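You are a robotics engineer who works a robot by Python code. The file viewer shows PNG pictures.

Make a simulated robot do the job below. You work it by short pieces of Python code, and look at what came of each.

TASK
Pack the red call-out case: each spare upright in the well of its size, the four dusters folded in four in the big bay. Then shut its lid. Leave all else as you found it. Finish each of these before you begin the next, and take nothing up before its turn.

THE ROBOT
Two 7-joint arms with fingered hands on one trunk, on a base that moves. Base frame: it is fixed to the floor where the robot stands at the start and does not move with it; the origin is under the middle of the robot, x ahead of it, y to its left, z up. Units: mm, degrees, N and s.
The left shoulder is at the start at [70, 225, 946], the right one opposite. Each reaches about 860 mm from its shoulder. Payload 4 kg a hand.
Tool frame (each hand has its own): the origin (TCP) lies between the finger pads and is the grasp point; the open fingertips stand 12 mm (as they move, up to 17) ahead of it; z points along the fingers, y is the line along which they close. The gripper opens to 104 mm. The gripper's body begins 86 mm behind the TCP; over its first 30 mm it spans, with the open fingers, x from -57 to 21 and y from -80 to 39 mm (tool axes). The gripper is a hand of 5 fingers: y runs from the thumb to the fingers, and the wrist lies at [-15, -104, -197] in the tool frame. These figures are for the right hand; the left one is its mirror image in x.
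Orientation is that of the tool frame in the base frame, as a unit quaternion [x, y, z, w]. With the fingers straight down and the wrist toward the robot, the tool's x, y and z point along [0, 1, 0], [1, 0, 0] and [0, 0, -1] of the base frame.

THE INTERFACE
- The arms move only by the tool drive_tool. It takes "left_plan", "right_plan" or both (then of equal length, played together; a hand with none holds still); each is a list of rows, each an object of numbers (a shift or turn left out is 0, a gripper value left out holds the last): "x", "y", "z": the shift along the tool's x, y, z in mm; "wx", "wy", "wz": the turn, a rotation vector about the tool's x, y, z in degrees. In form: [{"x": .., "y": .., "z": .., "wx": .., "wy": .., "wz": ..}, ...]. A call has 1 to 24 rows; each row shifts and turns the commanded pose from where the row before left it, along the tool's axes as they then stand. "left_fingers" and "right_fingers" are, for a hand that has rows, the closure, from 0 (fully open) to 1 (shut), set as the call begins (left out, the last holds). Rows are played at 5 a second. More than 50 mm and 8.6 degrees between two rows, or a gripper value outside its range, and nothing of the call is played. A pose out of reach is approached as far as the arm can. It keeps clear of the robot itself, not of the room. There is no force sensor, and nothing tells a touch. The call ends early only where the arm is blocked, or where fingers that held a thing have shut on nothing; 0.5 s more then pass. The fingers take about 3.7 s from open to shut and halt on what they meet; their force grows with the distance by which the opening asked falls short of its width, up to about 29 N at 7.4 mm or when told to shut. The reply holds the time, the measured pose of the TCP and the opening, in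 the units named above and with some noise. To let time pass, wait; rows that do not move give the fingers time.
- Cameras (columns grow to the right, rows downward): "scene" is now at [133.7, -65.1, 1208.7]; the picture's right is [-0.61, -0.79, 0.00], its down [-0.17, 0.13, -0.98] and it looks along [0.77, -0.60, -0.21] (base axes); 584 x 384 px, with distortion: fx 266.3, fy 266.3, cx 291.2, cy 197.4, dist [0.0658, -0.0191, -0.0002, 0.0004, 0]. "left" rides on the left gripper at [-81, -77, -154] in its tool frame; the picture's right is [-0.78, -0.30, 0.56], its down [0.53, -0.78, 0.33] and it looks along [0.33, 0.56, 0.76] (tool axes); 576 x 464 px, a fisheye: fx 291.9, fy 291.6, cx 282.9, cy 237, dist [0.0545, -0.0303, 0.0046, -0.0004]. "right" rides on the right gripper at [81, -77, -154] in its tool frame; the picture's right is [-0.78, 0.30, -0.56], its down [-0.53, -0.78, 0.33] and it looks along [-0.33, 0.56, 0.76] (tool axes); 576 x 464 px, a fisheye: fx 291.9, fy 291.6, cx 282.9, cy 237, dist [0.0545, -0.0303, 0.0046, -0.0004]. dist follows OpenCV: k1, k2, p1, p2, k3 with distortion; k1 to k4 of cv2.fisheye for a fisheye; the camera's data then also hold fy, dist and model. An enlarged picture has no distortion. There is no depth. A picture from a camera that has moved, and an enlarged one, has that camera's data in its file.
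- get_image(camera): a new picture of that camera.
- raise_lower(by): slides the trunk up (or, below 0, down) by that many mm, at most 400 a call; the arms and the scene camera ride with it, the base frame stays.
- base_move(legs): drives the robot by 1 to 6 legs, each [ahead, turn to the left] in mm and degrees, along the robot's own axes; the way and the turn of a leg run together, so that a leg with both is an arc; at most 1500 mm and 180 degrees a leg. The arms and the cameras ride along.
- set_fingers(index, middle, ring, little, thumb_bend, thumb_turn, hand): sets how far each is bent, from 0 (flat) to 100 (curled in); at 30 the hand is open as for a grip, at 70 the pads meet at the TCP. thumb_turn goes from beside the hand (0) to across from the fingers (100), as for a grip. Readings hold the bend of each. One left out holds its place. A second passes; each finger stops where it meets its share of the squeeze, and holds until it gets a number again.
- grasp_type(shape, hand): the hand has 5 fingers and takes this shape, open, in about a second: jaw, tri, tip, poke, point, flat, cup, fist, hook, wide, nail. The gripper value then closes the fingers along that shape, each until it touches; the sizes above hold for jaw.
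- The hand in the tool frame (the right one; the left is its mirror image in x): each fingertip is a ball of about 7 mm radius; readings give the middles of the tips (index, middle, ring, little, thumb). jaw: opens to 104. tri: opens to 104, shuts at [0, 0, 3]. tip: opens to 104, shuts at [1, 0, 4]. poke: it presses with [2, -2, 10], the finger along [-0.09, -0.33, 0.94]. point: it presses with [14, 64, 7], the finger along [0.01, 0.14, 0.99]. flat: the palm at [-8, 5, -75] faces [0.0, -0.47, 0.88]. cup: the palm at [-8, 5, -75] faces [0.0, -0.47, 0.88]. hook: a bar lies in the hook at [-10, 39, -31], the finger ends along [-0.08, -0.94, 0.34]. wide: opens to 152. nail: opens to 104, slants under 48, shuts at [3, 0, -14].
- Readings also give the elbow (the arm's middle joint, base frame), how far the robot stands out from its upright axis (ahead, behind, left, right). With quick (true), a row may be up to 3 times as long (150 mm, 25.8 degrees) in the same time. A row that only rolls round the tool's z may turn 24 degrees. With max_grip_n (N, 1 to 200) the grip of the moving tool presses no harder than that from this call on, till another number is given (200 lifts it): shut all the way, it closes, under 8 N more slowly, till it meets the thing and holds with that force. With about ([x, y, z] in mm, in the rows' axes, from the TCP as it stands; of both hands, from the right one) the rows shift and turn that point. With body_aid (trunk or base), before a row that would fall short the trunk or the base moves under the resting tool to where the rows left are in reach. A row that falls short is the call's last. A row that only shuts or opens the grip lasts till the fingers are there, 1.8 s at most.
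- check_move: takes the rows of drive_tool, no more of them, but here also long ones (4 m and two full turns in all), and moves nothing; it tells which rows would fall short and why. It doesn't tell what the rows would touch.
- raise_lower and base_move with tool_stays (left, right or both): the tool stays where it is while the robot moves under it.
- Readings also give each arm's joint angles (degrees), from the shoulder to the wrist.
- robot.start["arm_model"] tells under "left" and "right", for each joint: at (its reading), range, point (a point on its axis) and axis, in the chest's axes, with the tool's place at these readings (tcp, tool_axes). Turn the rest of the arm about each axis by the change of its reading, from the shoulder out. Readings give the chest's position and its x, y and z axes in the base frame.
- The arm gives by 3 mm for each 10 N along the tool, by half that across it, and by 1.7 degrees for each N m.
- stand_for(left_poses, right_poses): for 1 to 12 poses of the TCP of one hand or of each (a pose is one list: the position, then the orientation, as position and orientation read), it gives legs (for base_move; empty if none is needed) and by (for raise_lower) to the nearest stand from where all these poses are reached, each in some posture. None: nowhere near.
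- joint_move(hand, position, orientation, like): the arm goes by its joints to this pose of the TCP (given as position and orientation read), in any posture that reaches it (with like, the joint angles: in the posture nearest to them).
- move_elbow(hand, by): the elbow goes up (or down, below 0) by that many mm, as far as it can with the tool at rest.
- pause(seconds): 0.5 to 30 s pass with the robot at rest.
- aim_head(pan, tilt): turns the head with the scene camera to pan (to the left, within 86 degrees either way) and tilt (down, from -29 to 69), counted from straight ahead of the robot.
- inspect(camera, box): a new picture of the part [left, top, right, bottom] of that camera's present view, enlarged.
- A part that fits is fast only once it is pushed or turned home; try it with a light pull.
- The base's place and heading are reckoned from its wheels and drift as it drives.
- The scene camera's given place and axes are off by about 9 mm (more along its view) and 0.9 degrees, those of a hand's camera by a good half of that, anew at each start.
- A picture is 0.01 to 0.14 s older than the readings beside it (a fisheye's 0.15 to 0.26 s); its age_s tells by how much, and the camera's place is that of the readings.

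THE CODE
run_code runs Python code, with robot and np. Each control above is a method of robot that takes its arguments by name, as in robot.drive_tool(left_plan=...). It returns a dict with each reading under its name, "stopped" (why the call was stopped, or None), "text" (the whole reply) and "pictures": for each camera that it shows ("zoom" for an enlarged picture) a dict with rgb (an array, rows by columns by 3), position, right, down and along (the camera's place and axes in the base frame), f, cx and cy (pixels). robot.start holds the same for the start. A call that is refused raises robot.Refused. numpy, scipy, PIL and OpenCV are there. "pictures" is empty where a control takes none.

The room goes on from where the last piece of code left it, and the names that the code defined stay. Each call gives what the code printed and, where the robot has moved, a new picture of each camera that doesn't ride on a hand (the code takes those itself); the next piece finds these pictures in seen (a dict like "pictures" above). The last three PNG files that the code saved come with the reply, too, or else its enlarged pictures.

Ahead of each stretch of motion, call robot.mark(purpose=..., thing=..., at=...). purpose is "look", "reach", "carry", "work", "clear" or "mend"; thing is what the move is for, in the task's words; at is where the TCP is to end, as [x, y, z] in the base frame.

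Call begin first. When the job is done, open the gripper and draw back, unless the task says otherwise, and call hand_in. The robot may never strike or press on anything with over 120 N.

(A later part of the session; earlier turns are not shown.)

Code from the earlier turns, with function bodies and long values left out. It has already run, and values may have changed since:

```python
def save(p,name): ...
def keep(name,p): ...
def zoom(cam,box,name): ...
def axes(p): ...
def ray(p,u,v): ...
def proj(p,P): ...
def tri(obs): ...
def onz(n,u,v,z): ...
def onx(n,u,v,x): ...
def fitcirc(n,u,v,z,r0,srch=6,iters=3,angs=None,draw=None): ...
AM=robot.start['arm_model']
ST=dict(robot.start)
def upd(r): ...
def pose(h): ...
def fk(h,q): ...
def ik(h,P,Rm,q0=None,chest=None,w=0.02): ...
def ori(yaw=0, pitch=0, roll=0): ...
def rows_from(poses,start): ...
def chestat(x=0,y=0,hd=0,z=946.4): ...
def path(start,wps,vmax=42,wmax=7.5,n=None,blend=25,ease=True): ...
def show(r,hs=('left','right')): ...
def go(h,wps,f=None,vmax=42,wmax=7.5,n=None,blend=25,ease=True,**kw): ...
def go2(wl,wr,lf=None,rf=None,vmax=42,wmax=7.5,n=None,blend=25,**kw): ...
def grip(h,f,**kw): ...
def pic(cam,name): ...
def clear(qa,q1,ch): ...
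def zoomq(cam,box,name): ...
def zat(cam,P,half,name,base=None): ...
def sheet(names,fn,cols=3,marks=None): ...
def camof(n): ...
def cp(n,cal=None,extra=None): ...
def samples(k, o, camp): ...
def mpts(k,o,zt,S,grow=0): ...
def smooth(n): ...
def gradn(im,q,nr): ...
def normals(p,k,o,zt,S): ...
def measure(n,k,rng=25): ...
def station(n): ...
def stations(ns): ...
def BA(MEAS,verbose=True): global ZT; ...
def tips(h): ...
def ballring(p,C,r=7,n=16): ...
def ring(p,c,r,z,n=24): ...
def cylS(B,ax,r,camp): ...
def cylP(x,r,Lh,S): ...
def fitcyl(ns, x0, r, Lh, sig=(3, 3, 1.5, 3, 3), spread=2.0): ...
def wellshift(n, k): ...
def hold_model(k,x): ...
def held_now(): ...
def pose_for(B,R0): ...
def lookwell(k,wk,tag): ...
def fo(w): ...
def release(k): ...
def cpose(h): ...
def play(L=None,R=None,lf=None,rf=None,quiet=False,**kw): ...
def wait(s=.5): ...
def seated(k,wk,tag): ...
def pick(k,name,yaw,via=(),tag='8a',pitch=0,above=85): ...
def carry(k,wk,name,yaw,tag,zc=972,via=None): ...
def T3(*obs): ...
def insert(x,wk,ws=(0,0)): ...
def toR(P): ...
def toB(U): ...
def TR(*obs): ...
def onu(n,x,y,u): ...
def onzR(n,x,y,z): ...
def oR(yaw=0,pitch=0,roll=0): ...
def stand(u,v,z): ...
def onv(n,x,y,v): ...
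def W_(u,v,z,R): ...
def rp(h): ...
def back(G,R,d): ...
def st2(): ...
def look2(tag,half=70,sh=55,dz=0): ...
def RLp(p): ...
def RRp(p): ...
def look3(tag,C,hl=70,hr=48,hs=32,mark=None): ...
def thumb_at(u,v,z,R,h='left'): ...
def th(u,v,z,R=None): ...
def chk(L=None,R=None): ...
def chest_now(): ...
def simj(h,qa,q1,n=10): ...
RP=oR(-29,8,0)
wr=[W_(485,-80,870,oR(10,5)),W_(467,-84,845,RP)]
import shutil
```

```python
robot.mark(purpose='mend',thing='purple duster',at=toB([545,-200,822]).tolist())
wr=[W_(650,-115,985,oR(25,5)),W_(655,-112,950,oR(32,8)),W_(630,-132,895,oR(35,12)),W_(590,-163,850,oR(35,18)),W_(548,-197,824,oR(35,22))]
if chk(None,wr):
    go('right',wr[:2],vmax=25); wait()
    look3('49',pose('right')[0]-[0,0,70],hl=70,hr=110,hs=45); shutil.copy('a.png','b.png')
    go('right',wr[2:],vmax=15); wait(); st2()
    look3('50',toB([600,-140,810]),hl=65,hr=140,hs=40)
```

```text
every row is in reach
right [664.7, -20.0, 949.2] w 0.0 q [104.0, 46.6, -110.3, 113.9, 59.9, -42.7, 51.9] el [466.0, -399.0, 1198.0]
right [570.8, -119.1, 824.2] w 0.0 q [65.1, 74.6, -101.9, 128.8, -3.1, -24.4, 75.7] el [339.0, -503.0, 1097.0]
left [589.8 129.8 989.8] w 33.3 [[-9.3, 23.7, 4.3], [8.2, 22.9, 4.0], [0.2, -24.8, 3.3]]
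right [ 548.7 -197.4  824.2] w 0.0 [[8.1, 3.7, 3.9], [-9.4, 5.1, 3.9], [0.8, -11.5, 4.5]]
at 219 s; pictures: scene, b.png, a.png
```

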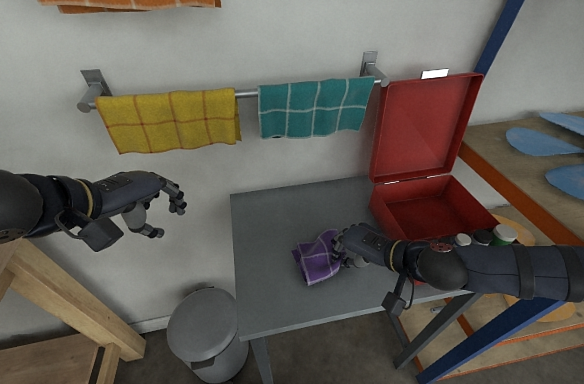

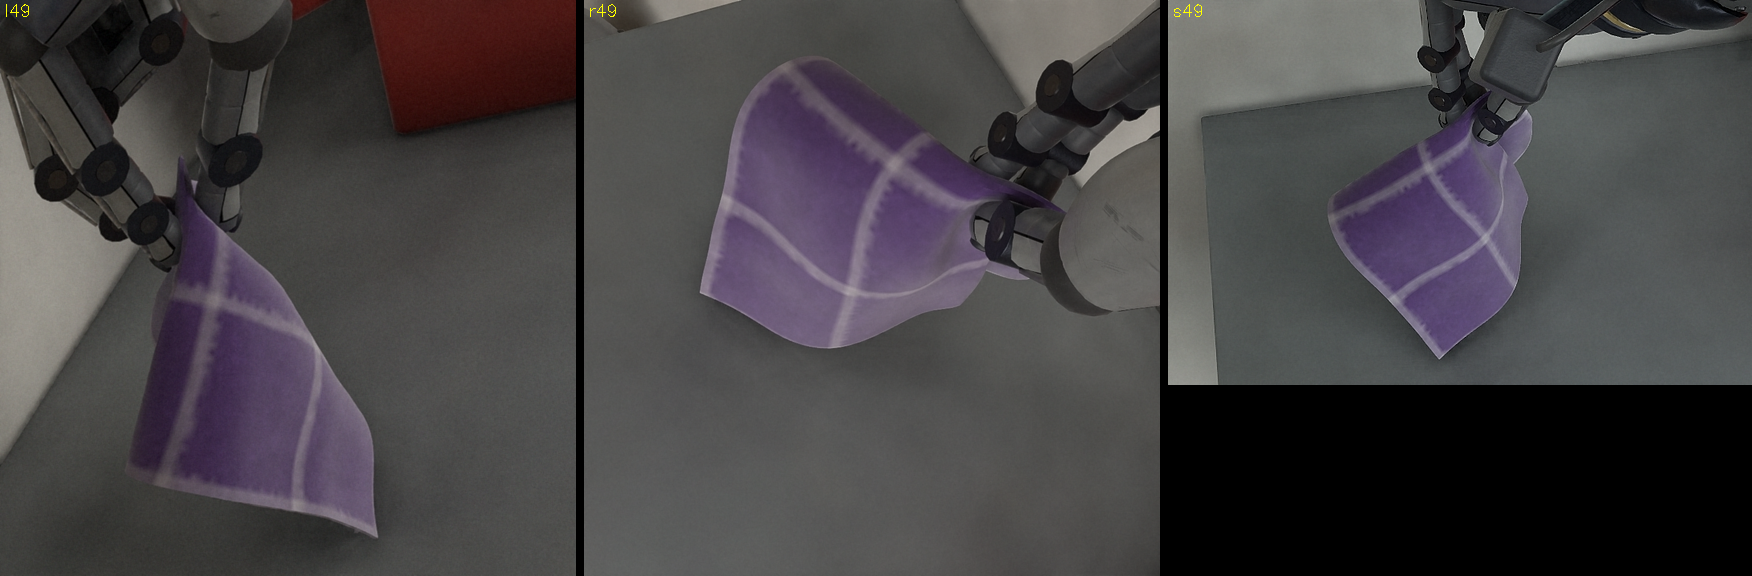

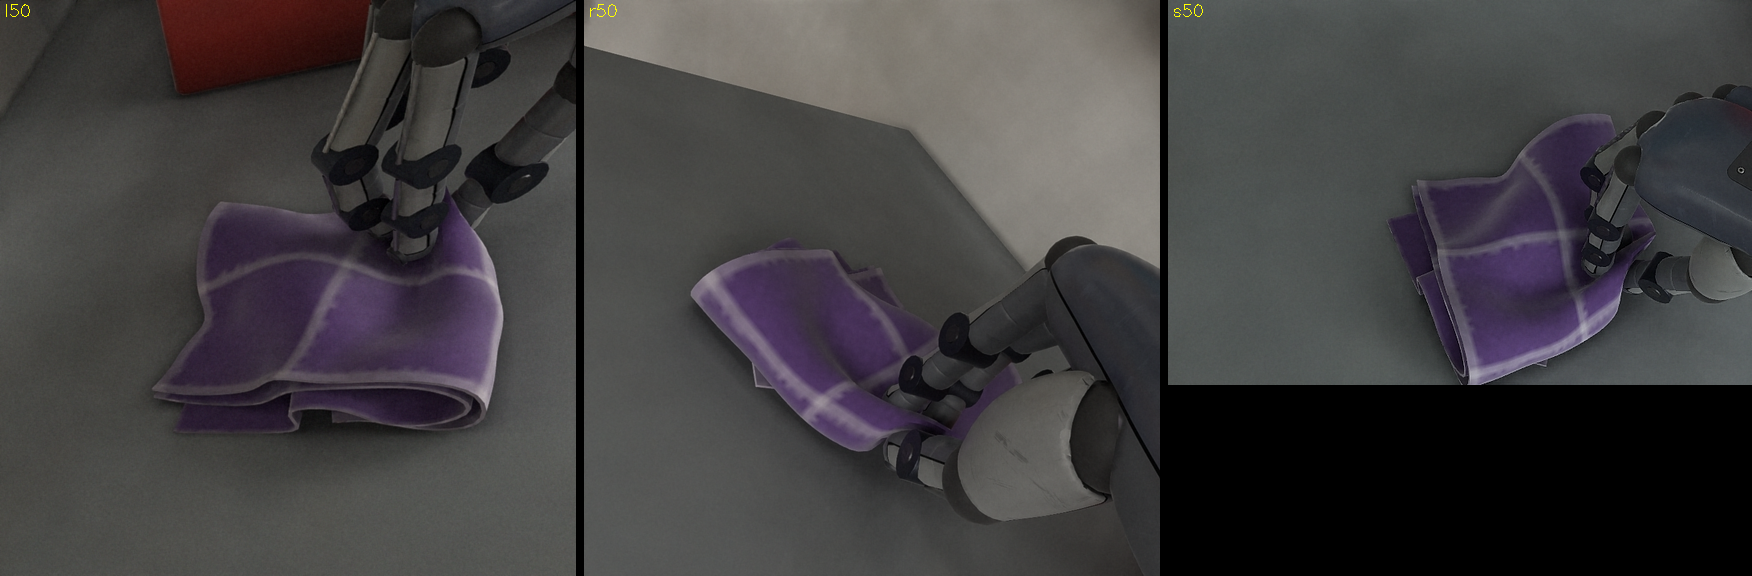

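```python
robot.mark(purpose='mend',thing='purple duster',at=toB([640,-60,824]).tolist())
wr=[W_(560,-185,900,oR(42,10)),W_(545,-195,985,oR(50,3)),W_(512,-218,985,oR(51,0))]
wr2=[W_(535,-190,950,oR(51,0)),W_(580,-134,892,oR(51,-3)),W_(622,-82,840,oR(51,-8)),W_(640,-60,823,oR(51,-10))]
if chk(None,wr+wr2):
    go('right',wr,vmax=25); wait()
    look3('51',pose('right')[0]-[0,0,70],hl=70,hr=110,hs=45); shutil.copy('a.png','b.png')
    go('right',wr2,vmax=17); wait(); st2()
    look3('52',toB([580,-115,810]),hl=65,hr=140,hs=40)
```

```text
every row is in reach
right [536.5, -146.1, 984.6] w 0.0 q [122.6, 76.2, -118.0, 132.1, 95.5, -50.6, 3.8] el [331.0, -508.0, 1190.0]
right [641.1, 30.4, 823.0] w 0.0 q [96.9, 26.8, -119.4, 94.5, 84.8, -37.4, 20.2] el [519.0, -297.0, 1173.0]
left [589.8 130.  989.7] w 33.3 [[-9.3, 23.7, 4.3], [8.2, 22.9, 4.0], [0.2, -24.8, 3.3]]
right [639.  -59.2 823.2] w 0.0 [[8.9, 3.4, 3.7], [-9.4, 5.1, 3.9], [0.8, -11.5, 4.5]]
at 227 s; pictures: scene, b.png, a.png
```

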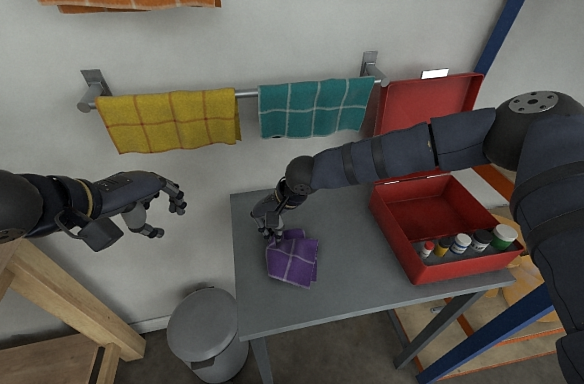

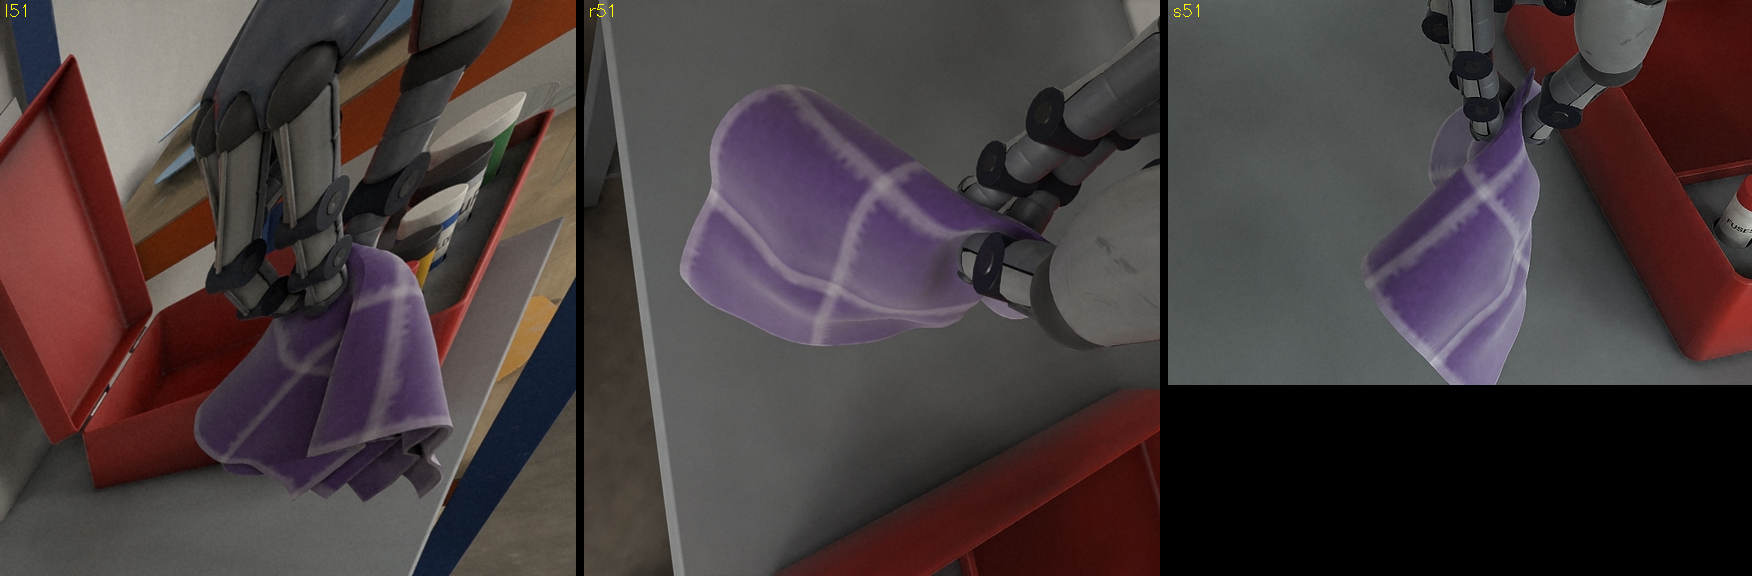

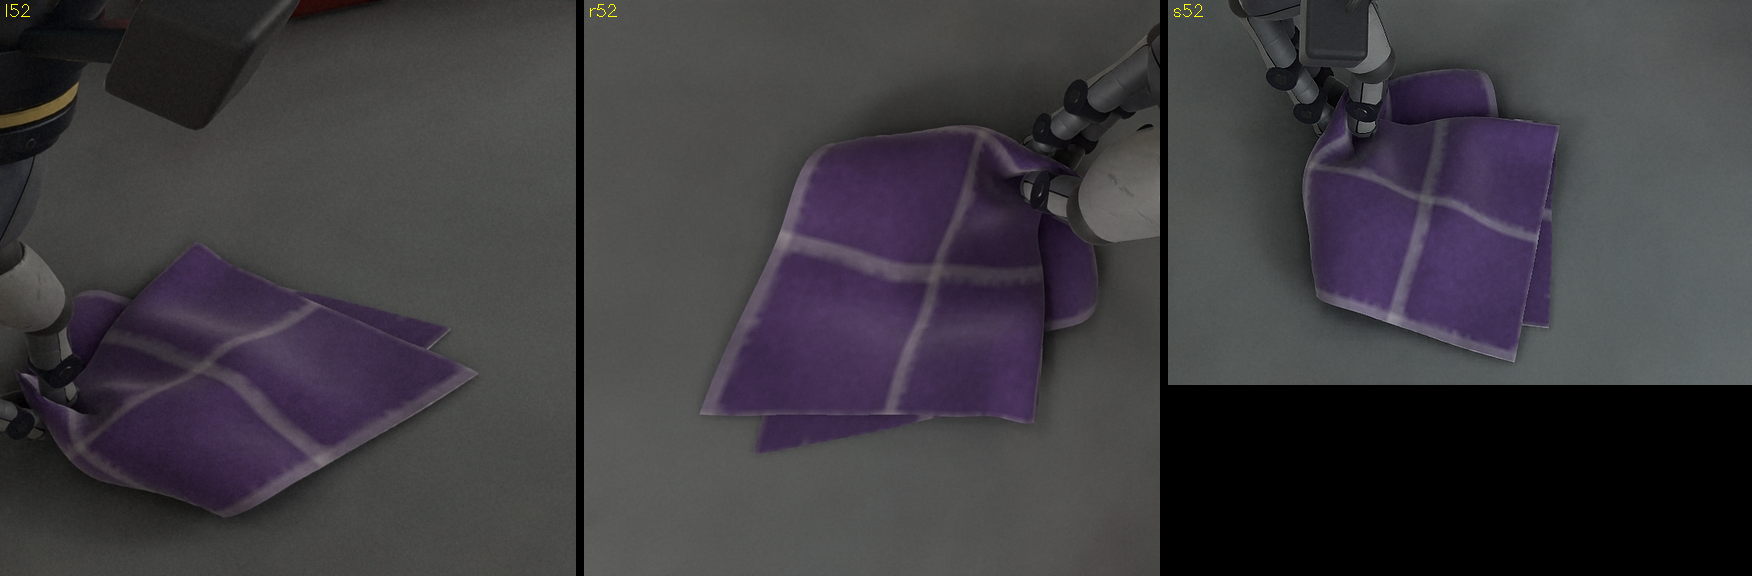

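```python
robot.mark(purpose='mend',thing='purple duster',at=toB([560,-270,960]).tolist())
upd(robot.drive_tool(right_plan=[{'x':0}],right_fingers=fo(30)))
go('right',[W_(640,-62,880,oR(51,-5)),W_(570,-260,960,oR(35,10))],f=fo(50),vmax=32); wait(1); st2()
look3('53',toB([590,-115,810]),hl=65,hr=100,hs=40)
q=ST['right_joint angles']
for P,R in [W_(560,-62,1105,oR(0,0,90)),W_(560,-62,1105,oR(0,0,154)),W_(560,-62,1105,oR(0,0,185)),W_(560,-62,1105,oR(0,0,90)),W_(580,-250,1130,oR(-20,0,0)),W_(615,-500,1030,oR(-90)),W_(615,-350,925,oR(-90)),W_(615,-465,830,oR(-90,-10))]:
    q,e,el,w_=ik('right',P,R,q0=q);print(q.round(),round(e,1),toR(el).round(),toR(w_).round())
```

```text
right [600.2, -178.0, 960.8] w 48.9 q [117.8, 81.1, -121.6, 127.9, 78.1, -38.7, 17.1] el [311.0, -517.9, 1169.0]
left [589.9 129.8 989.8] w 33.3 [[-9.3, 23.7, 4.3], [8.2, 22.9, 4.0], [0.2, -24.8, 3.3]]
right [ 569.6 -259.8  960.2] w 48.9 [[9.3, 32.2, 3.2], [-8.8, 33.1, 4.8], [0.4, -33.2, 3.4]]
[ 103.   66. -117.  133.  128.   20.   47.] 0.0 [ 320. -527. 1171.] [ 456. -259. 1090.]
[  67.   38. -108.  116.   93.   82.   89.] 0.0 [ 418. -422. 1034.] [ 456. -135.  921.]
[ 57.  21. -98. 105.  93. 101. 100.] 0.0 [ 434. -333.  973.] [456. -30. 910.]
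[ 119.   60. -137.  133.  119.   28.   61.] 0.0 [ 331. -512. 1220.] [ 456. -259. 1090.]
[ 165.   39. -147.  120.  100.  -63.   79.] 0.0 [ 253. -433. 1396.] [ 477. -228. 1327.]
[ 140.   55. -147.   94.   82.  -92.  116.] 0.0 [ 312. -495. 1289.] [ 600. -396. 1227.]
[ 123.   39. -141.  103.   87.  -88.  144.] 0.0 [ 403. -429. 1277.] [ 600. -246. 1122.]
[ 115.   54. -147.   93.   80.  -69.  129.] 0.0 [ 362. -493. 1217.] [ 600. -396. 1042.]
at 232 s; pictures: scene, a.png
```

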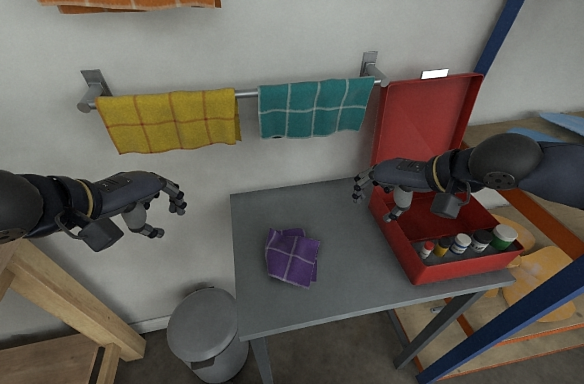

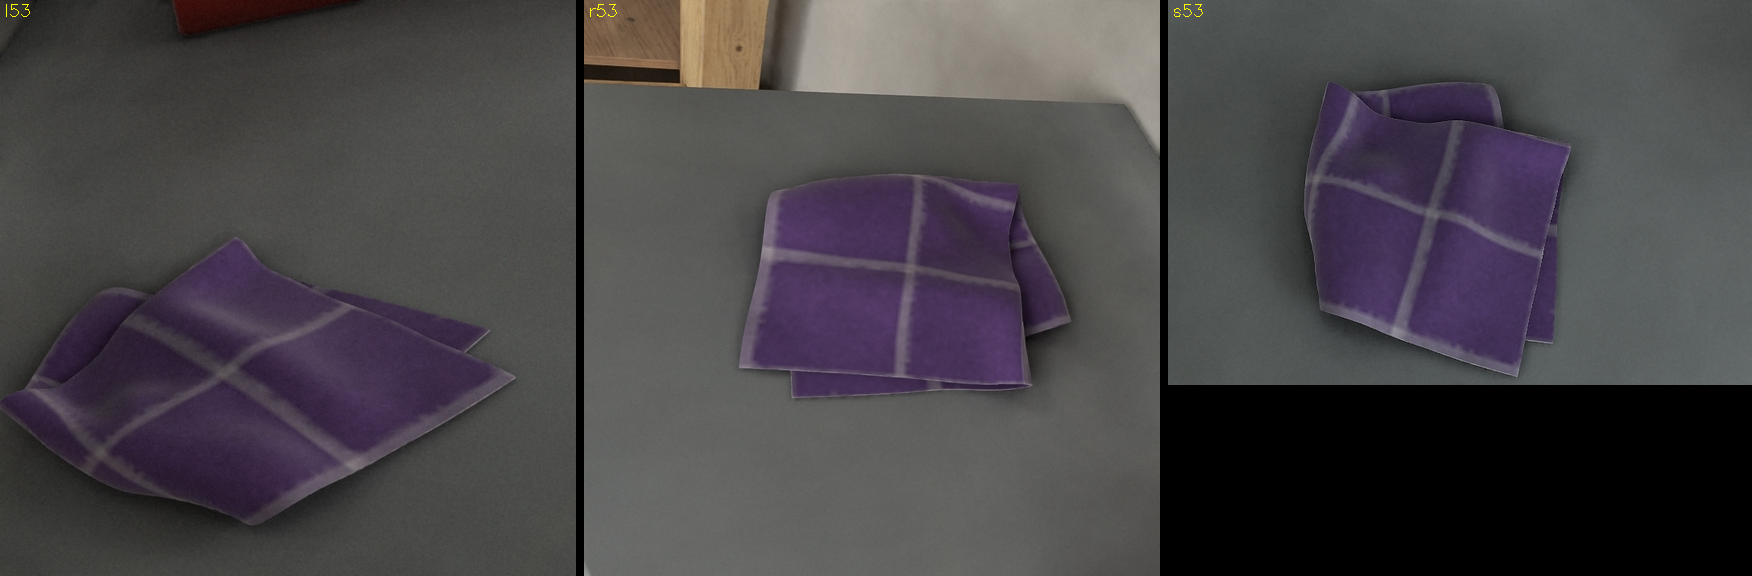

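```python
print('top end',TR(('l53',237,238),('r53',1031-584,386),('s53',1570-1168,147)))
print('bottom end',TR(('l53',112,289),('r53',1070-584,321),('s53',1492-1168,84)))
print('bottom line',TR(('l53',38,380),('r53',1033-584,243),('s53',1386-1168,91)))
print('top line',TR(('l53',127,319),('r53',1018-584,289),('s53',1456-1168,121)))
print('peak',TR(('r53',1018-584,185),('s53',1328-1168,83)))
zat('right',toB([640,-140,808]),48,'r53a');zat('left',toB([640,-140,808]),30,'l53a');zat('scene',toB([640,-140,808]),20,'s53a');sheet(['l53a','r53a','s53a'],'a.png')
```

```text
top end (array([ 609.5, -171.4,  810. ]), [1.9, 2.4, 1.6])
bottom end (array([ 655.3, -141.6,  809.2]), [3.6, 2.2, 2.0])
bottom line (array([664.9, -84.1, 806.6]), [1.7, 0.6, 1.1])
top line (array([ 631.9, -116.3,  816.3]), [0.7, 0.6, 1.2])
peak (array([662.7, -53.8, 826.2]), [0.3, 0.3])
at 232 s; pictures: a.png
```

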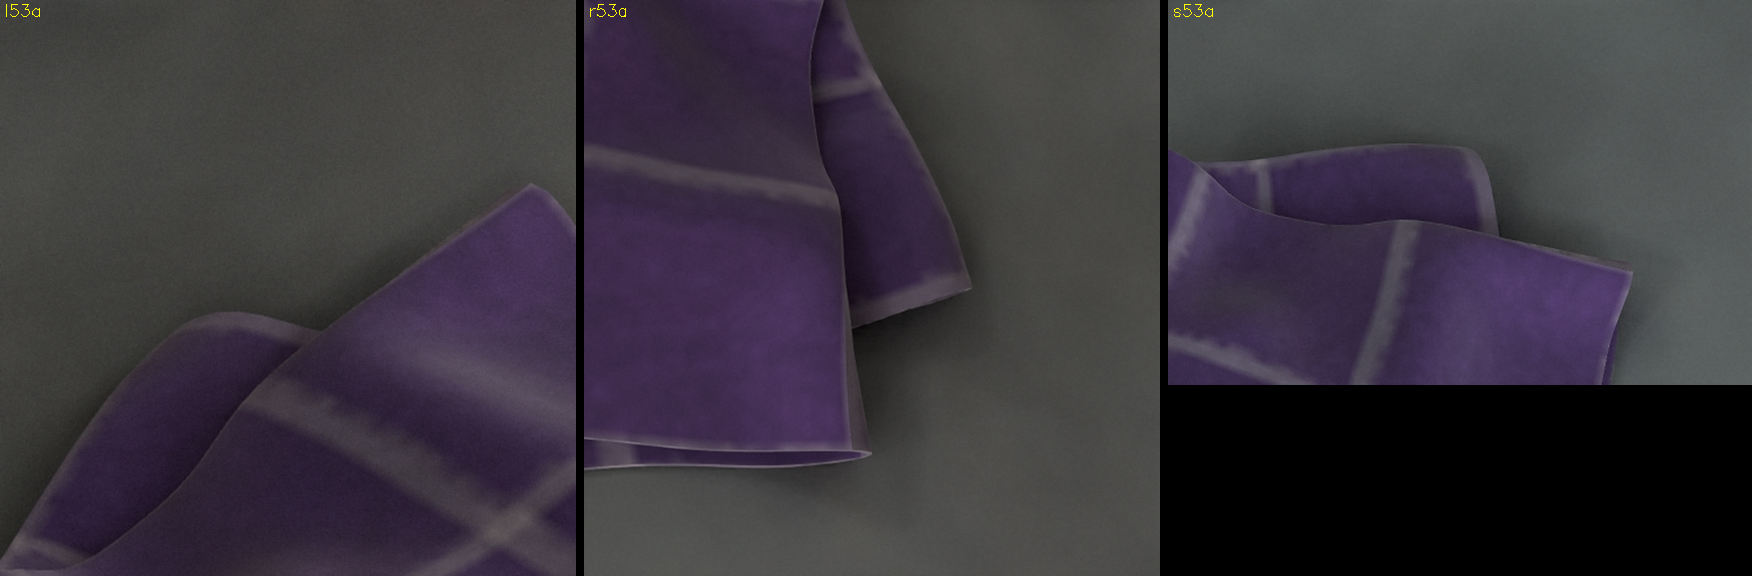

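```python
RA=oR(-25,-4,0)
robot.mark(purpose='mend',thing='purple duster',at=toB([604,-153,814]).tolist())
wl=[W_(600,-100,900,RA),W_(604,-153,845,RA)]
wr=[W_(545,-300,1010,oR(20,5,30))]
if chk(wl+[W_(604,-153,814,RA),W_(580,-100,1000,oR(-15,5)),W_(560,-60,1300,oR(0,20))],wr):
    go2(wl,wr,lf=fo(36),vmax=32)
    go('left',[W_(604,-153,814,RA)],n=4)
    grip('left',1,max_grip_n=8); wait(); st2()
    look3('54',toB([604,-153,812]),hl=70,hr=48,hs=32)
```

```text
every row is in reach
left [618.5, -67.6, 844.2] w 36.4 q [78.5, 1.5, -94.4, 88.1, 47.9, -71.2, 69.0] el [461.0, 273.0, 1079.0]
right [581.7, -221.5, 1010.8] w 48.9 q [120.3, 91.9, -116.1, 118.4, 113.7, -48.5, 10.7] el [258.0, -532.0, 1143.0]
left [619.4, -67.3, 813.9] w 36.4 q [75.4, 1.2, -96.1, 86.0, 44.9, -68.8, 69.2] el [457.0, 271.0, 1062.0]
left [619.4, -66.7, 813.9] w 0.0 q [75.4, 1.2, -96.1, 86.0, 44.9, -68.8, 69.2] el [457.0, 271.0, 1062.0]
[[-8.9, 2.6, 5.1], [9.2, 2.9, 3.8], [24.9, -6.5, -59.9], [35.8, -7.0, -66.0], [0.8, -12.1, 4.0]]
left [ 604.1 -152.3  813.9] w 0.0 [[-8.9, 2.6, 5.1], [7.2, 3.1, 4.5], [0.8, -12.1, 4.0]]
right [ 545.1 -300.2 1010.8] w 48.9 [[9.3, 32.2, 3.2], [-8.8, 33.1, 4.8], [0.4, -33.2, 3.4]]
at 239 s; pictures: scene, a.png
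```

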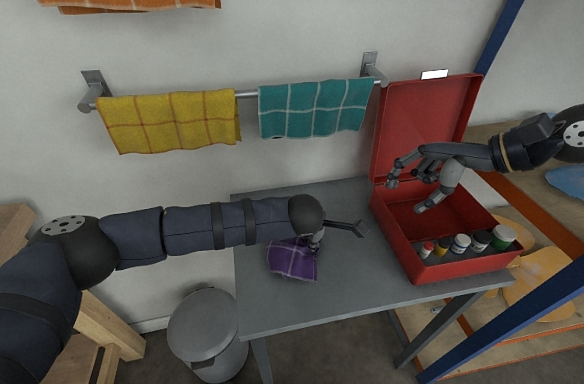

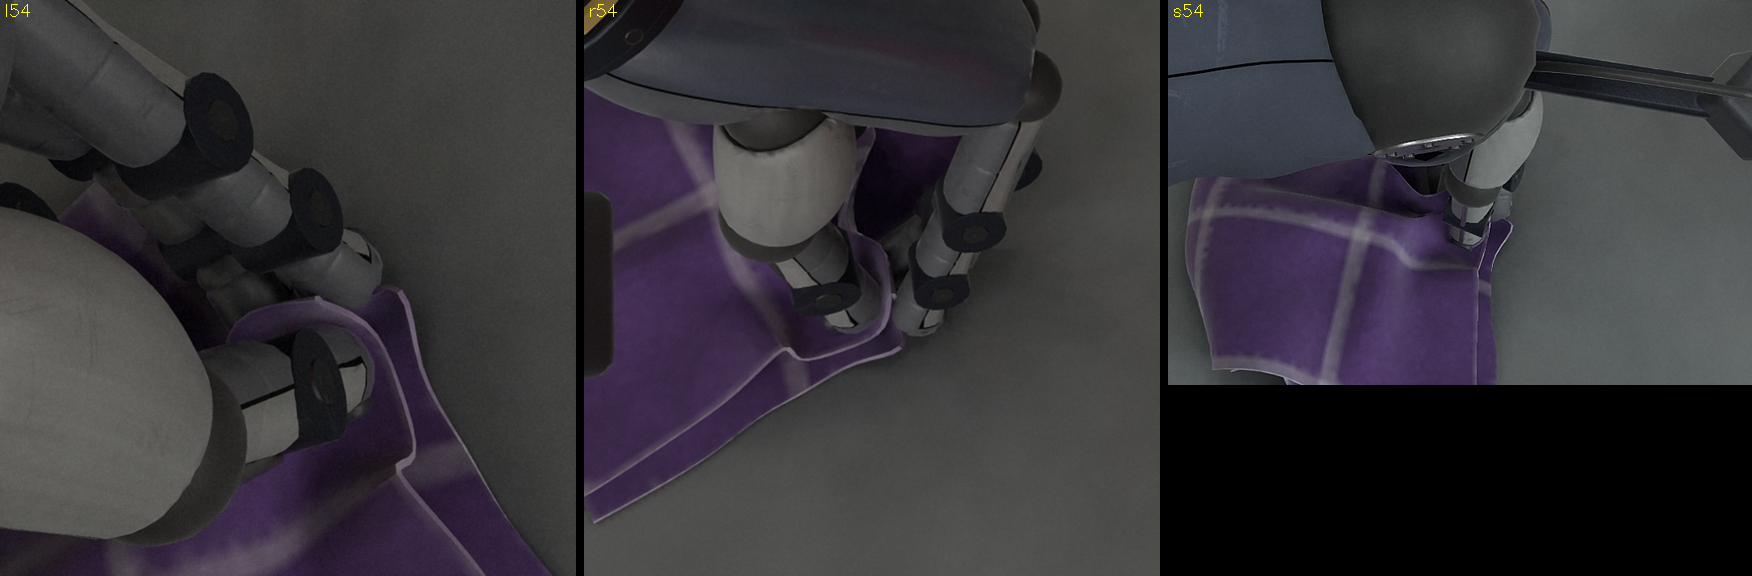

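```python
robot.mark(purpose='mend',thing='purple duster',at=toB([560,-60,1310]).tolist())
go('left',[W_(600,-140,860,RA),W_(580,-90,1020,oR(-15,5)),W_(560,-60,1310,oR(0,20))],vmax=30); wait(2); st2()
pic('left','l55');pic('right','r55');pic('scene','s55')
sheet(['l55','r55'],'a.png')
```

```text
left [561.9, 17.4, 1309.1] w 0.0 q [136.8, 10.1, -80.8, 94.2, 80.4, -98.1, 82.3] el [354.0, 308.0, 1388.0]
left [ 558.8  -60.8 1309.1] w 0.0 [[-9.5, 2.0, 4.3], [7.2, 3.1, 4.5], [0.8, -12.1, 4.0]]
right [ 545.3 -300.2 1010.7] w 48.9 [[9.3, 32.2, 3.2], [-8.8, 33.1, 4.8], [0.4, -33.2, 3.4]]
at 246 s; pictures: scene, r55.png, s55.png, a.png
```

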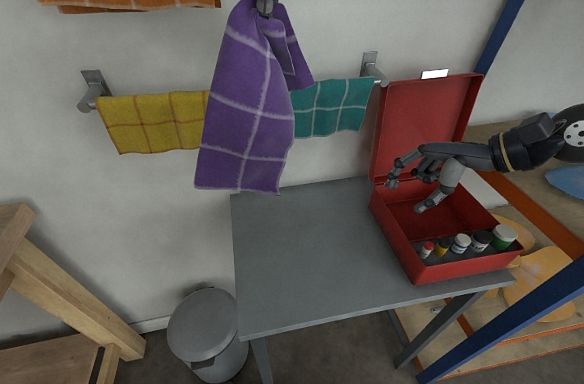

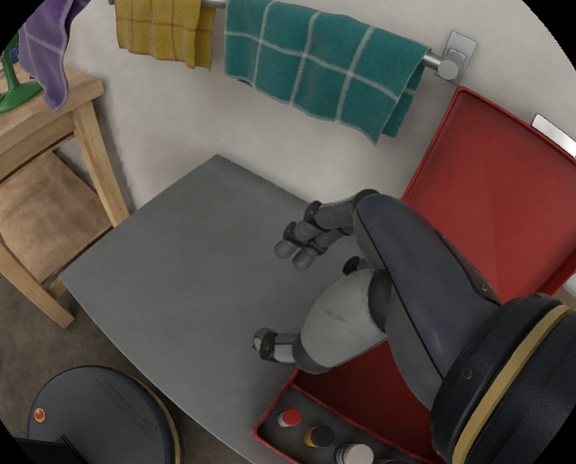

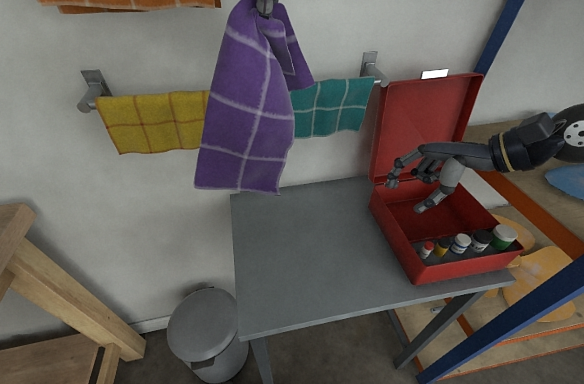

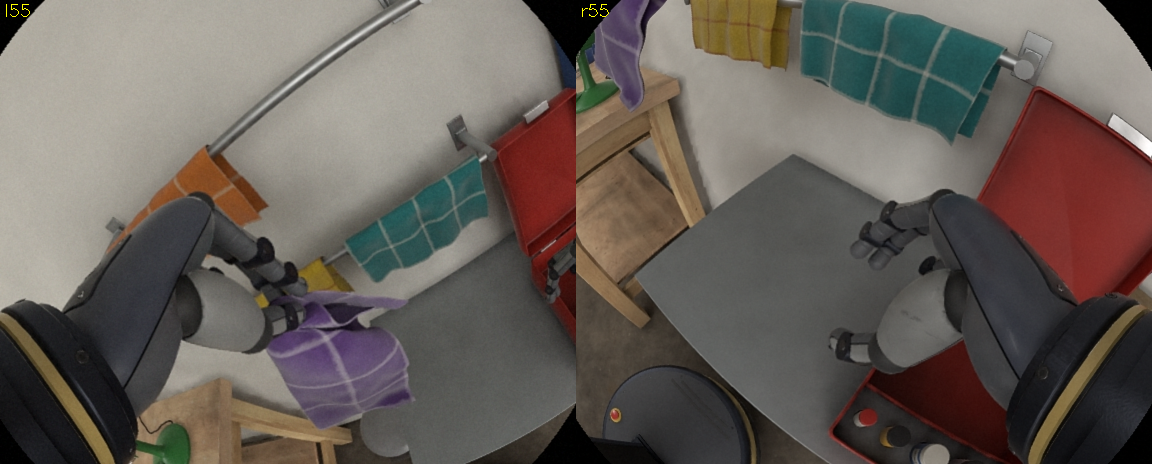

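```python
zoomq('scene',[170,120,320,218],'s55a');zoomq('left',[290,330,420,450],'l55a');zoomq('right',[5,20,105,120],'r55a')
sheet(['s55a','l55a','r55a'],'a.png')
```

```text
at 246 s; pictures: a.png
```

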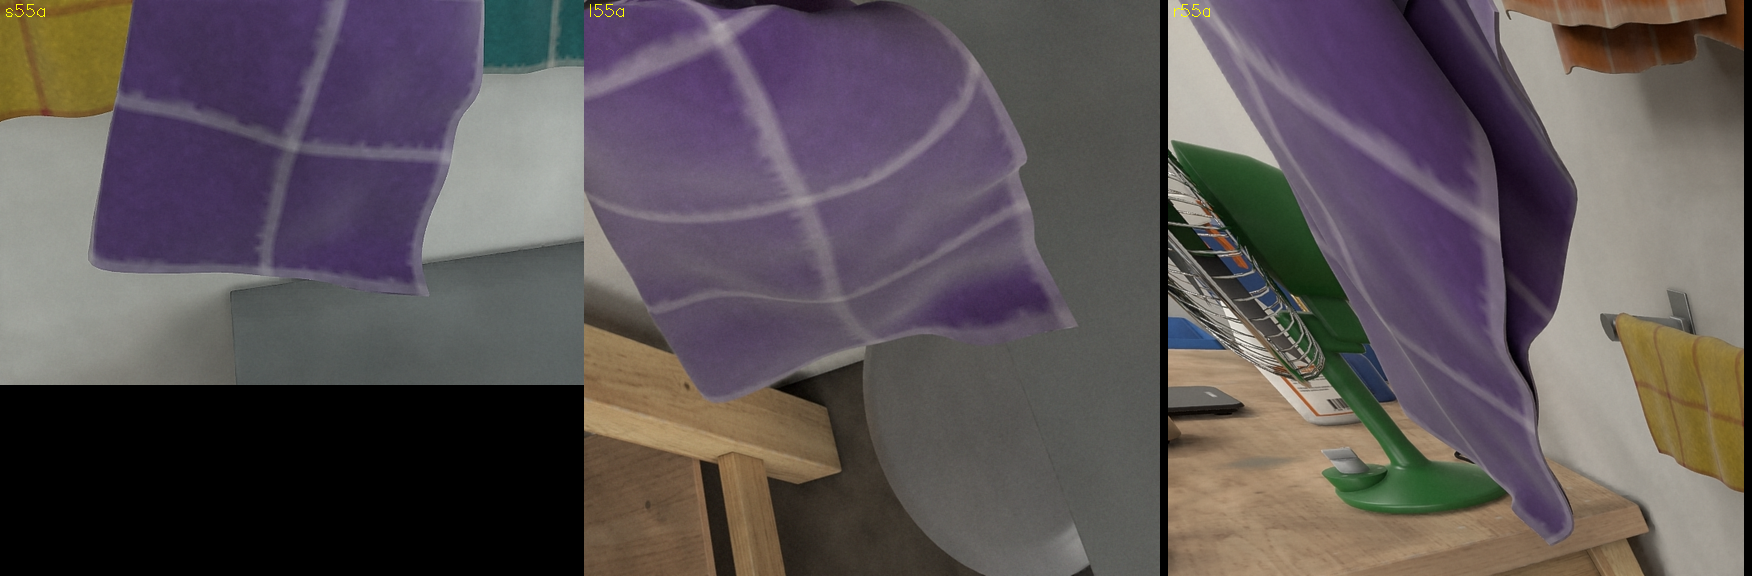

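```python
print('crease corner',TR(('s55a',91,266),('l55a',712-584,402)))
print('mid',TR(('s55a',266,275),('l55a',868-584,344)))
print('hem corner',TR(('s55a',429,295),('l55a',1077-584,326),('r55a',1552-1168,546)))
print('cross',TR(('s55a',291,146),('l55a',838-584,299)))
print('hem line',TR(('s55a',447,157),('l55a',1028-584,205),('r55a',1530-1168,420)))
```

```text
crease corner (array([ 525.1,   50.9, 1109.9]), [1.5, 1.5])
mid (array([ 530.1,   -3.8, 1092.2]), [1.5, 1.5])
hem corner (array([ 522.7,  -63.7, 1076.1]), [0.2, 0.2, 0.0])
cross (array([ 526.9,  -21.1, 1149.1]), [0.2, 0.2])
hem line (array([ 539.7,  -75.8, 1128.3]), [1.5, 0.9, 1.5])
at 246 s; pictures: none, as the robot has not moved
```

```python
RU=oR(0,0,188)
robot.mark(purpose='reach',thing='purple duster',at=toB([529,-45,1148]).tolist())
wl=[W_(560,-95,1344,oR(0,20))]
wr=[W_(538,-220,1050,oR(5,0,90)),W_(530,-110,1075,oR(0,0,150)),W_(529,-38,1090,RU)]
if chk(wl,wr+[W_(529,-45,1148,RU)]):
    go2(wl,wr,rf=fo(60),vmax=35,wmax=8); wait(1.5); st2()
    C=toB([529,-45,1135]); look3('56',C,hl=50,hr=90,hs=45,mark='right')
```

```text
right hand would fall short: row 1, 2, 3, 4 (row 1: joint 3, 5 at its end (1 is at the shoulder); short by 25.0 mm and 17.0 degrees; another posture of the arm reaches the last pose; with body_aid the robot looks for a place from which the rows are in reach)
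at 246 s; pictures: scene
```

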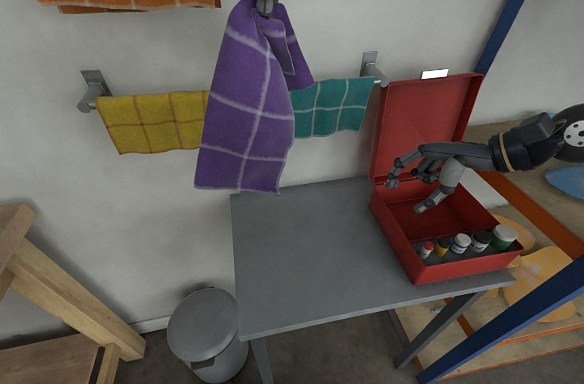

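```python
P1,R1=W_(529,-38,1088,RU)
for q0 in ([62,28,-95,110,93,100,100],[70,35,-105,112,100,95,95]):
    q1,e,el,wr_=ik('right',P1,R1,q0=q0);print(q1,e)
    simj('right',ST['right_joint angles'],q1)
```

```text
[ 53.43  15.33 -99.01 103.34  88.84 105.11  96.82] 0.002718094204277781
tcp [ 545. -300. 1010.] el [ 182. -563. 1143.] wr [ 467. -441. 1165.] cam [ 461. -334. 1178.] z [-0.09  0.5  -0.86]
tcp [ 600. -257. 1018.] el [ 226. -558. 1161.] wr [ 498. -407. 1148.] cam [ 501. -302. 1174.] z [ 0.03  0.61 -0.79]
tcp [ 641. -202. 1028.] el [ 274. -547. 1167.] wr [ 523. -367. 1122.] cam [ 530. -268. 1167.] z [ 0.11  0.74 -0.67]
tcp [ 664. -141. 1041.] el [ 320. -528. 1160.] wr [ 542. -322. 1088.] cam [ 546. -236. 1156.] z [ 0.14  0.87 -0.47]
tcp [ 667.  -81. 1058.] el [ 363. -502. 1142.] wr [ 550. -272. 1050.] cam [ 551. -209. 1139.] z [ 0.12  0.97 -0.21]
tcp [ 654.  -34. 1077.] el [ 398. -471. 1113.] wr [ 547. -218. 1010.] cam [ 547. -187. 1114.] z [0.06 0.99 0.12]
tcp [ 628.   -5. 1097.] el [ 424. -434. 1077.] wr [ 532. -163.  971.] cam [ 535. -170. 1079.] z [-0.01  0.89  0.46]
tcp [ 597.    1. 1110.] el [ 438. -393. 1035.] wr [ 505. -106.  936.] cam [ 516. -153. 1034.] z [-0.04  0.65  0.76]
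tcp [ 564.  -13. 1109.] el [ 440. -348.  992.] wr [469. -50. 910.] cam [ 489. -131.  980.] z [-0.04  0.29  0.96]
tcp [ 529.  -38. 1088.] el [ 429. -301.  951.] wr [425.   4. 895.] cam [452. -97. 924.] z [ 0.   -0.14  0.99]
[  57.62   14.52 -103.61  103.34   92.06  109.48   96.86] 0.004883740182830818
tcp [ 545. -300. 1010.] el [ 182. -563. 1143.] wr [ 467. -441. 1165.] cam [ 461. -334. 1178.] z [-0.09  0.5  -0.86]
tcp [ 601. -256. 1020.] el [ 227. -558. 1161.] wr [ 498. -407. 1148.] cam [ 501. -302. 1175.] z [ 0.03  0.61 -0.79]
tcp [ 643. -201. 1031.] el [ 274. -546. 1168.] wr [ 524. -367. 1122.] cam [ 530. -269. 1169.] z [ 0.12  0.75 -0.66]
tcp [ 666. -141. 1046.] el [ 321. -527. 1164.] wr [ 542. -321. 1089.] cam [ 547. -237. 1158.] z [ 0.15  0.88 -0.46]
tcp [ 670.  -83. 1063.] el [ 365. -501. 1148.] wr [ 550. -271. 1052.] cam [ 552. -210. 1142.] z [ 0.13  0.97 -0.19]
tcp [ 657.  -36. 1083.] el [ 401. -469. 1122.] wr [ 548. -218. 1012.] cam [ 548. -189. 1117.] z [0.07 0.99 0.13]
tcp [ 632.   -8. 1102.] el [ 429. -432. 1088.] wr [ 533. -163.  973.] cam [ 536. -171. 1081.] z [0.01 0.88 0.47]
tcp [ 600.   -2. 1113.] el [ 445. -390. 1049.] wr [ 507. -106.  938.] cam [ 516. -154. 1036.] z [-0.04  0.64  0.77]
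tcp [ 566.  -14. 1110.] el [ 450. -345. 1008.] wr [470. -50. 912.] cam [ 489. -131.  981.] z [-0.04  0.28  0.96]
tcp [ 529.  -38. 1088.] el [ 443. -297.  969.] wr [425.   4. 895.] cam [452. -97. 924.] z [ 0.   -0.14  0.99]
at 246 s; pictures: none, as the robot has not moved
```

```python
wl=[W_(560,-95,1372,oR(0,22))]
if chk(wl):
    go('left',wl,vmax=25)
    P1,R1=W_(529,-36,1090,RU)
    q1,e,el,wr_=ik('right',P1,R1,q0=[62,28,-95,110,93,100,100])
    r=upd(robot.joint_move(hand='right',position=P1.tolist(),orientation=R1.as_quat().tolist(),like=q1.tolist())); show(r); wait(1); st2()
    C=toB([529,-45,1160]); look3('56',C,hl=50,hr=90,hs=45,mark='right')
```

```text
every row is in reach
left [567.8, -16.1, 1373.1] w 0.0 q [141.1, 2.2, -78.6, 78.1, 79.8, -99.2, 74.4] el [343.0, 261.0, 1406.0]
Traceback (most recent call last):
  File "code92", line 7, in <module>
    r=upd(robot.joint_move(hand='right',position=P1.tolist(),orientation=R1.as_quat().tolist(),like=q1.tolist())); show(r); wait(1); st2()
          ~~~~~~~~~~~~~~~~^^^^^^^^^^^^^^^^^^^^^^^^^^^^^^^^^^^^^^^^^^^^^^^^^^^^^^^^^^^^^^^^^^^^^^^^^^^^^^^^^^^^^^
Refused: it found no way there; nothing moved
at 248 s; pictures: scene
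```

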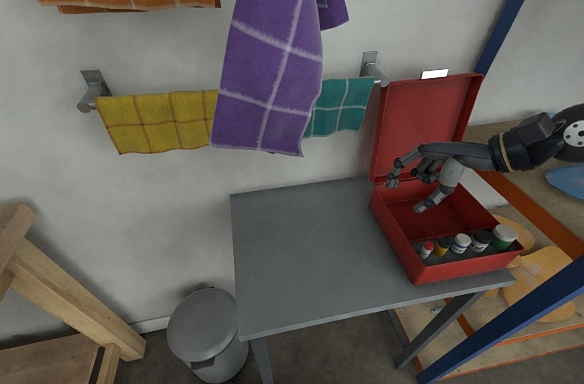

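```python
def segd(p,a,b):
    t=np.clip((p-a)@(b-a)/((b-a)@(b-a)),0,1); return np.linalg.norm(p-a-t*(b-a))
def camclear(h,q):
    p,R,pts=fk(h,q); return segd(p+R@[81 if h=='right' else -81,-77,-154],pts[3],pts[5])
def allik(h,P,R,n=40,chest=None):
    rng=np.random.default_rng(1);rg=np.array(AM[h]['range']);out=[]
    for i in range(n):
        q0=rng.uniform(rg[:,0]*.8,rg[:,1]*.8); q0[1]=rng.uniform(0,80)
        q,e,el,w=ik(h,P,R,q0=q0,chest=chest)
        if e<.5 and q[1]<88: out.append((q,toR(el),camclear(h,q),np.min(np.minimum(q-rg[:,0],rg[:,1]-q))))
    return sorted(out,key=lambda t:(t[0][5]>0,t[1][2]))
for U,R in [((560,-220,1120),oR(0,0,180)),((560,-220,1120),oR(0,0,160))]:
    print(U)
    for q,el,cc,m in allik('right',toB(U),R)[::2]: print(q.round(),el.round(),round(cc),round(m))
```

```text
(560, -220, 1120)
[  -4.    4.   -8.  118. -164.  -30.  -18.] [ 168. -255.  816.] 109 0
[ -5.  -9.   1. 118. 164. -30.  10.] [ 163. -181.  820.] 109 0
[ -4. -17.   6. 118. 148. -34.  24.] [ 167. -140.  829.] 109 6
[   0.   21.  -20.  118. -132.  -40.  -45.] [ 191. -343.  835.] 109 26
[ -3. -23.  10. 118. 137. -38.  33.] [ 172. -107.  840.] 109 0
[  11.   37.  -39.  118. -112.  -57.  -59.] [ 238. -423.  884.] 100 26
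[  18.   43.  -48.  118. -106.  -65.  -62.] [ 260. -446.  910.] 94 26
[  24.   46.  -56.  118. -102.  -70.  -64.] [ 278. -460.  931.] 88 26
[ 35.  50. -69. 118. -97. -79. -65.] [ 306. -474.  964.] 78 26
[  -5.   -8.    0.  118.  -14.   30. -172.] [ 163. -186.  819.] 109 0
[  -5.   -8.    0.  118.  -14.   30. -172.] [ 163. -186.  819.] 109 0
[ -3.  10. -12. 118.  29.  33. 150.] [ 174. -287.  820.] 109 22
[ -3.  12. -13. 118.  32.  33. 148.] [ 176. -294.  821.] 109 24
[  -4.  -18.    7.  118.  -36.   35. -154.] [ 168. -131.  832.] 109 5
[  1.  22. -21. 118.  49.  41. 134.] [ 193. -348.  837.] 108 26
[  -3.  -23.   10.  118.  -43.   38. -147.] [ 172. -107.  840.] 109 0
[  -3.  -23.   10.  118.  -43.   38. -147.] [ 172. -107.  840.] 109 0
[ 10.  36. -36. 118.  67.  55. 121.] [ 233. -417.  878.] 101 26
[ 24.  46. -56. 118.  78.  70. 116.] [ 278. -460.  931.] 88 26
(560, -220, 1120)
[ -4.   1.   7. 119. 143. -34.  26.] [ 169. -239.  816.] 109 21
[ -5.  10.   1. 119. 164. -29.   8.] [ 165. -293.  821.] 109 0
[  3. -23.  25. 119. 113. -55.  49.] [ 206. -112.  841.] 109 0
[  -4.   23.   -8.  119. -164.  -29.  -20.] [ 171. -361.  841.] 109 0
[  -3.   29.  -12.  119. -151.  -31.  -31.] [ 177. -389.  855.] 109 13
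[   0.   37.  -19.  119. -136.  -37.  -44.] [ 190. -426.  879.] 109 25
[  12.   52.  -39.  119. -115.  -52.  -59.] [ 230. -487.  943.] 103 25
[  25.   59.  -56.  119. -107.  -62.  -64.] [ 258. -507.  984.] 96 25
[  29.   60.  -62.  119. -105.  -64.  -64.] [ 267. -511.  995.] 93 25
[  84.   57. -129.  119.  -89.  -94.  -68.] [ 360. -503. 1115.] 59 18
[  -4.   -1.    8.  119.  -39.   35. -152.] [ 170. -231.  816.] 109 20
[  -5.   11.    1.  119.  -16.   29. -172.] [ 165. -294.  821.] 109 0
[  -5.   11.    1.  119.  -16.   29. -172.] [ 165. -294.  821.] 109 0
[   3.  -22.   25.  119.  -67.   54. -131.] [ 204. -114.  839.] 109 1
[   3.  -23.   25.  119.  -67.   55. -131.] [ 206. -112.  841.] 109 0
[ -3.  28. -11. 119.  26.  31. 151.] [ 175. -383.  852.] 109 21
[ -0.  37. -19. 119.  44.  37. 136.] [ 190. -426.  878.] 109 25
[ 10.  51. -37. 119.  64.  51. 122.] [ 226. -482.  936.] 104 25
[ 25.  59. -57. 119.  73.  62. 116.] [ 259. -508.  984.] 95 25
[  63.   63. -102.  119.   85.   81.  112.] [ 320. -517. 1066.] 74 25
at 248 s; pictures: none, as the robot has not moved
```

```python
Pg,Rg=W_(545,-190,1075,oR(0,130,0))
for q,el,cc,m in allik('right',Pg,Rg,30)[::2]: print(q.round(),el.round(),round(cc),round(m))
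qg,e,el,w_=ik('right',Pg,Rg,q0=[10,30,-30,118,0,75,45]);print(qg,e)
simj('right',ST['right_joint angles'],qg,8)
Pb,Rb=W_(610,-480,1075,oR(-90,0,0))
for q,el,cc,m in allik('right',Pb,Rb,30)[::2]: print(q.round(),el.round(),round(cc),round(m))
```

```text
[  -4.  -23.   13.  109.  154.  -69. -159.] [ 167. -108.  840.] 108 0
[  -4.  -23.   13.  109.  154.  -69. -159.] [ 167. -108.  840.] 108 0
[  35.   48.  -76.  109. -122.  -98.  119.] [ 312. -463.  955.] 109 17
[ -6.   1.  -6. 109.   2.  64.  -7.] [ 157. -238.  816.] 109 24
[ -6.  -1.  -4. 109.  -1.  64.  -4.] [ 155. -223.  816.] 109 22
[ -6.  -7.   1. 109.  -8.  64.   3.] [ 155. -191.  819.] 109 16
[ -5.  10. -13. 109.  13.  65. -17.] [ 165. -285.  820.] 109 33
[ -6. -17.   8. 109. -19.  67.  14.] [ 160. -141.  829.] 109 6
[ -4. -23.  13. 109. -26.  69.  21.] [ 167. -108.  840.] 108 0
[  2.  26. -28. 109.  31.  72. -35.] [ 197. -367.  845.] 109 35
[ 10.  36. -42. 109.  43.  80. -46.] [ 234. -417.  879.] 109 35
[  57.   48. -103.  109.   66.  111.  -68.] [ 367. -464. 1012.] 109 4
[ -6.25  -2.37  -3.19 109.42  -2.21  63.73  -2.47] 0.00871217503283542
tcp [ 545. -301. 1011.] el [ 182. -563. 1142.] wr [ 467. -442. 1165.] cam [ 461. -334. 1178.] z [-0.08  0.5  -0.86]
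tcp [ 625. -245. 1024.] el [ 256. -552. 1161.] wr [ 511. -375. 1166.] cam [ 489. -269. 1155.] z [ 0.19  0.35 -0.92]
tcp [ 665. -133. 1052.] el [ 328. -523. 1132.] wr [ 540. -296. 1142.] cam [ 500. -197. 1124.] z [ 0.42  0.46 -0.78]
tcp [ 656.  -29. 1103.] el [ 375. -480. 1064.] wr [ 549. -226. 1107.] cam [ 496. -132. 1096.] z [ 0.53  0.71 -0.47]
tcp [ 629.    6. 1164.] el [ 380. -424.  975.] wr [ 546. -179. 1070.] cam [ 488.  -87. 1076.] z [ 0.56  0.83 -0.03]
tcp [ 610.  -38. 1195.] el [ 337. -359.  890.] wr [ 537. -163. 1025.] cam [ 488.  -70. 1052.] z [0.63 0.67 0.39]
tcp [ 591. -121. 1162.] el [ 256. -290.  832.] wr [ 516. -176.  958.] cam [ 493.  -80. 1004.] z [0.71 0.33 0.62]
tcp [ 545. -190. 1075.] el [ 155. -218.  816.] wr [ 461. -205.  868.] cam [ 477. -109.  917.] z [0.77 0.   0.64]
[  64.    1.   25.   94.  -69. -115.   21.] [ 475. -244. 1017.] 109 0
[ 76. -16.  47.  94. -89. -94.  17.] [ 486. -156. 1081.] 109 7
[  86.  -23.   63.   94. -100.  -81.   18.] [ 482. -120. 1136.] 109 0
[ 119.   62. -106.   94.   69. -115.  111.] [ 323. -517. 1223.] 109 0
[ 119.   62. -106.   94.   69. -115.  111.] [ 323. -517. 1223.] 109 0
[ 119.   62. -106.   94.   69. -115.  111.] [ 323. -517. 1223.] 109 0
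[  64.    0.   25.   94.  111.  115. -159.] [ 475. -244. 1017.] 109 0
[  86.  -23.   63.   94.   80.   81. -162.] [ 482. -120. 1136.] 109 0
[ 119.   62. -106.   94. -111.  115.  -69.] [ 323. -517. 1223.] 109 0
[ 145.   51. -147.   94.  -93.   96.  -65.] [ 307. -484. 1313.] 109 0
at 248 s; pictures: none, as the robot has not moved
```

```python
c0,cR0=chest_now(); ch=(c0+[0,0,150],cR0)
HP=np.array([[0,45,10],[0,-45,10],[20,40,-60],[-55,40,-60],[0,-70,-90],[81,-77,-154],[-15,-104,-197],[0,0,-120]])
def pathclear(qa,q1,ch,strip):
    m=1e9;lo=1e9;umax=0;vmin=0
    for t in np.linspace(0,1,30):
        p,R,pts=fk('right',np.array(qa)+(q1-np.array(qa))*t); X=toR((HP@R.T+p)@ch[1].T+ch[0])
        d=np.linalg.norm(np.maximum(np.maximum(strip[0]-X,X-strip[1]),0),axis=1).min(); m=min(m,d);lo=min(lo,X[:,2].min());umax=max(umax,X[:,0].max());vmin=min(vmin,X[:,1].min())
    return round(m),round(lo),round(umax),round(vmin)
strip=(np.array([515,-130,1290]),np.array([570,25,1530]))
qa=ST['right_joint angles']
for U in [(535,-170,1175),(535,-220,1175)]:
  for q0 in ([-5,10,-13,109,13,65,-17],[2,26,-28,109,31,72,-35],[10,36,-42,109,43,80,-46]):
    q1,e,el,w_=ik('right',toB(U),oR(0,130),q0=q0,chest=ch); print(U,q1.round(),round(e,1),pathclear(qa,q1,ch,strip))
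```

```text
(535, -170, 1175) [ -6.   8. -16. 102.  10.  74. -18.] 0.0 (5, 969, 713, -442)
(535, -170, 1175) [  0.  23. -32. 102.  27.  80. -35.] 0.0 (37, 969, 711, -442)
(535, -170, 1175) [  9.  32. -46. 102.  38.  86. -45.] 0.0 (49, 969, 714, -442)
(535, -220, 1175) [ -8.  13. -11. 103.  14.  75. -14.] 0.0 (5, 969, 713, -442)
(535, -220, 1175) [ -2.  28. -27. 103.  31.  82. -30.] 0.0 (40, 969, 715, -442)
(535, -220, 1175) [  6.  38. -42. 103.  41.  89. -41.] 0.0 (60, 969, 718, -442)
at 248 s; pictures: none, as the robot has not moved
```

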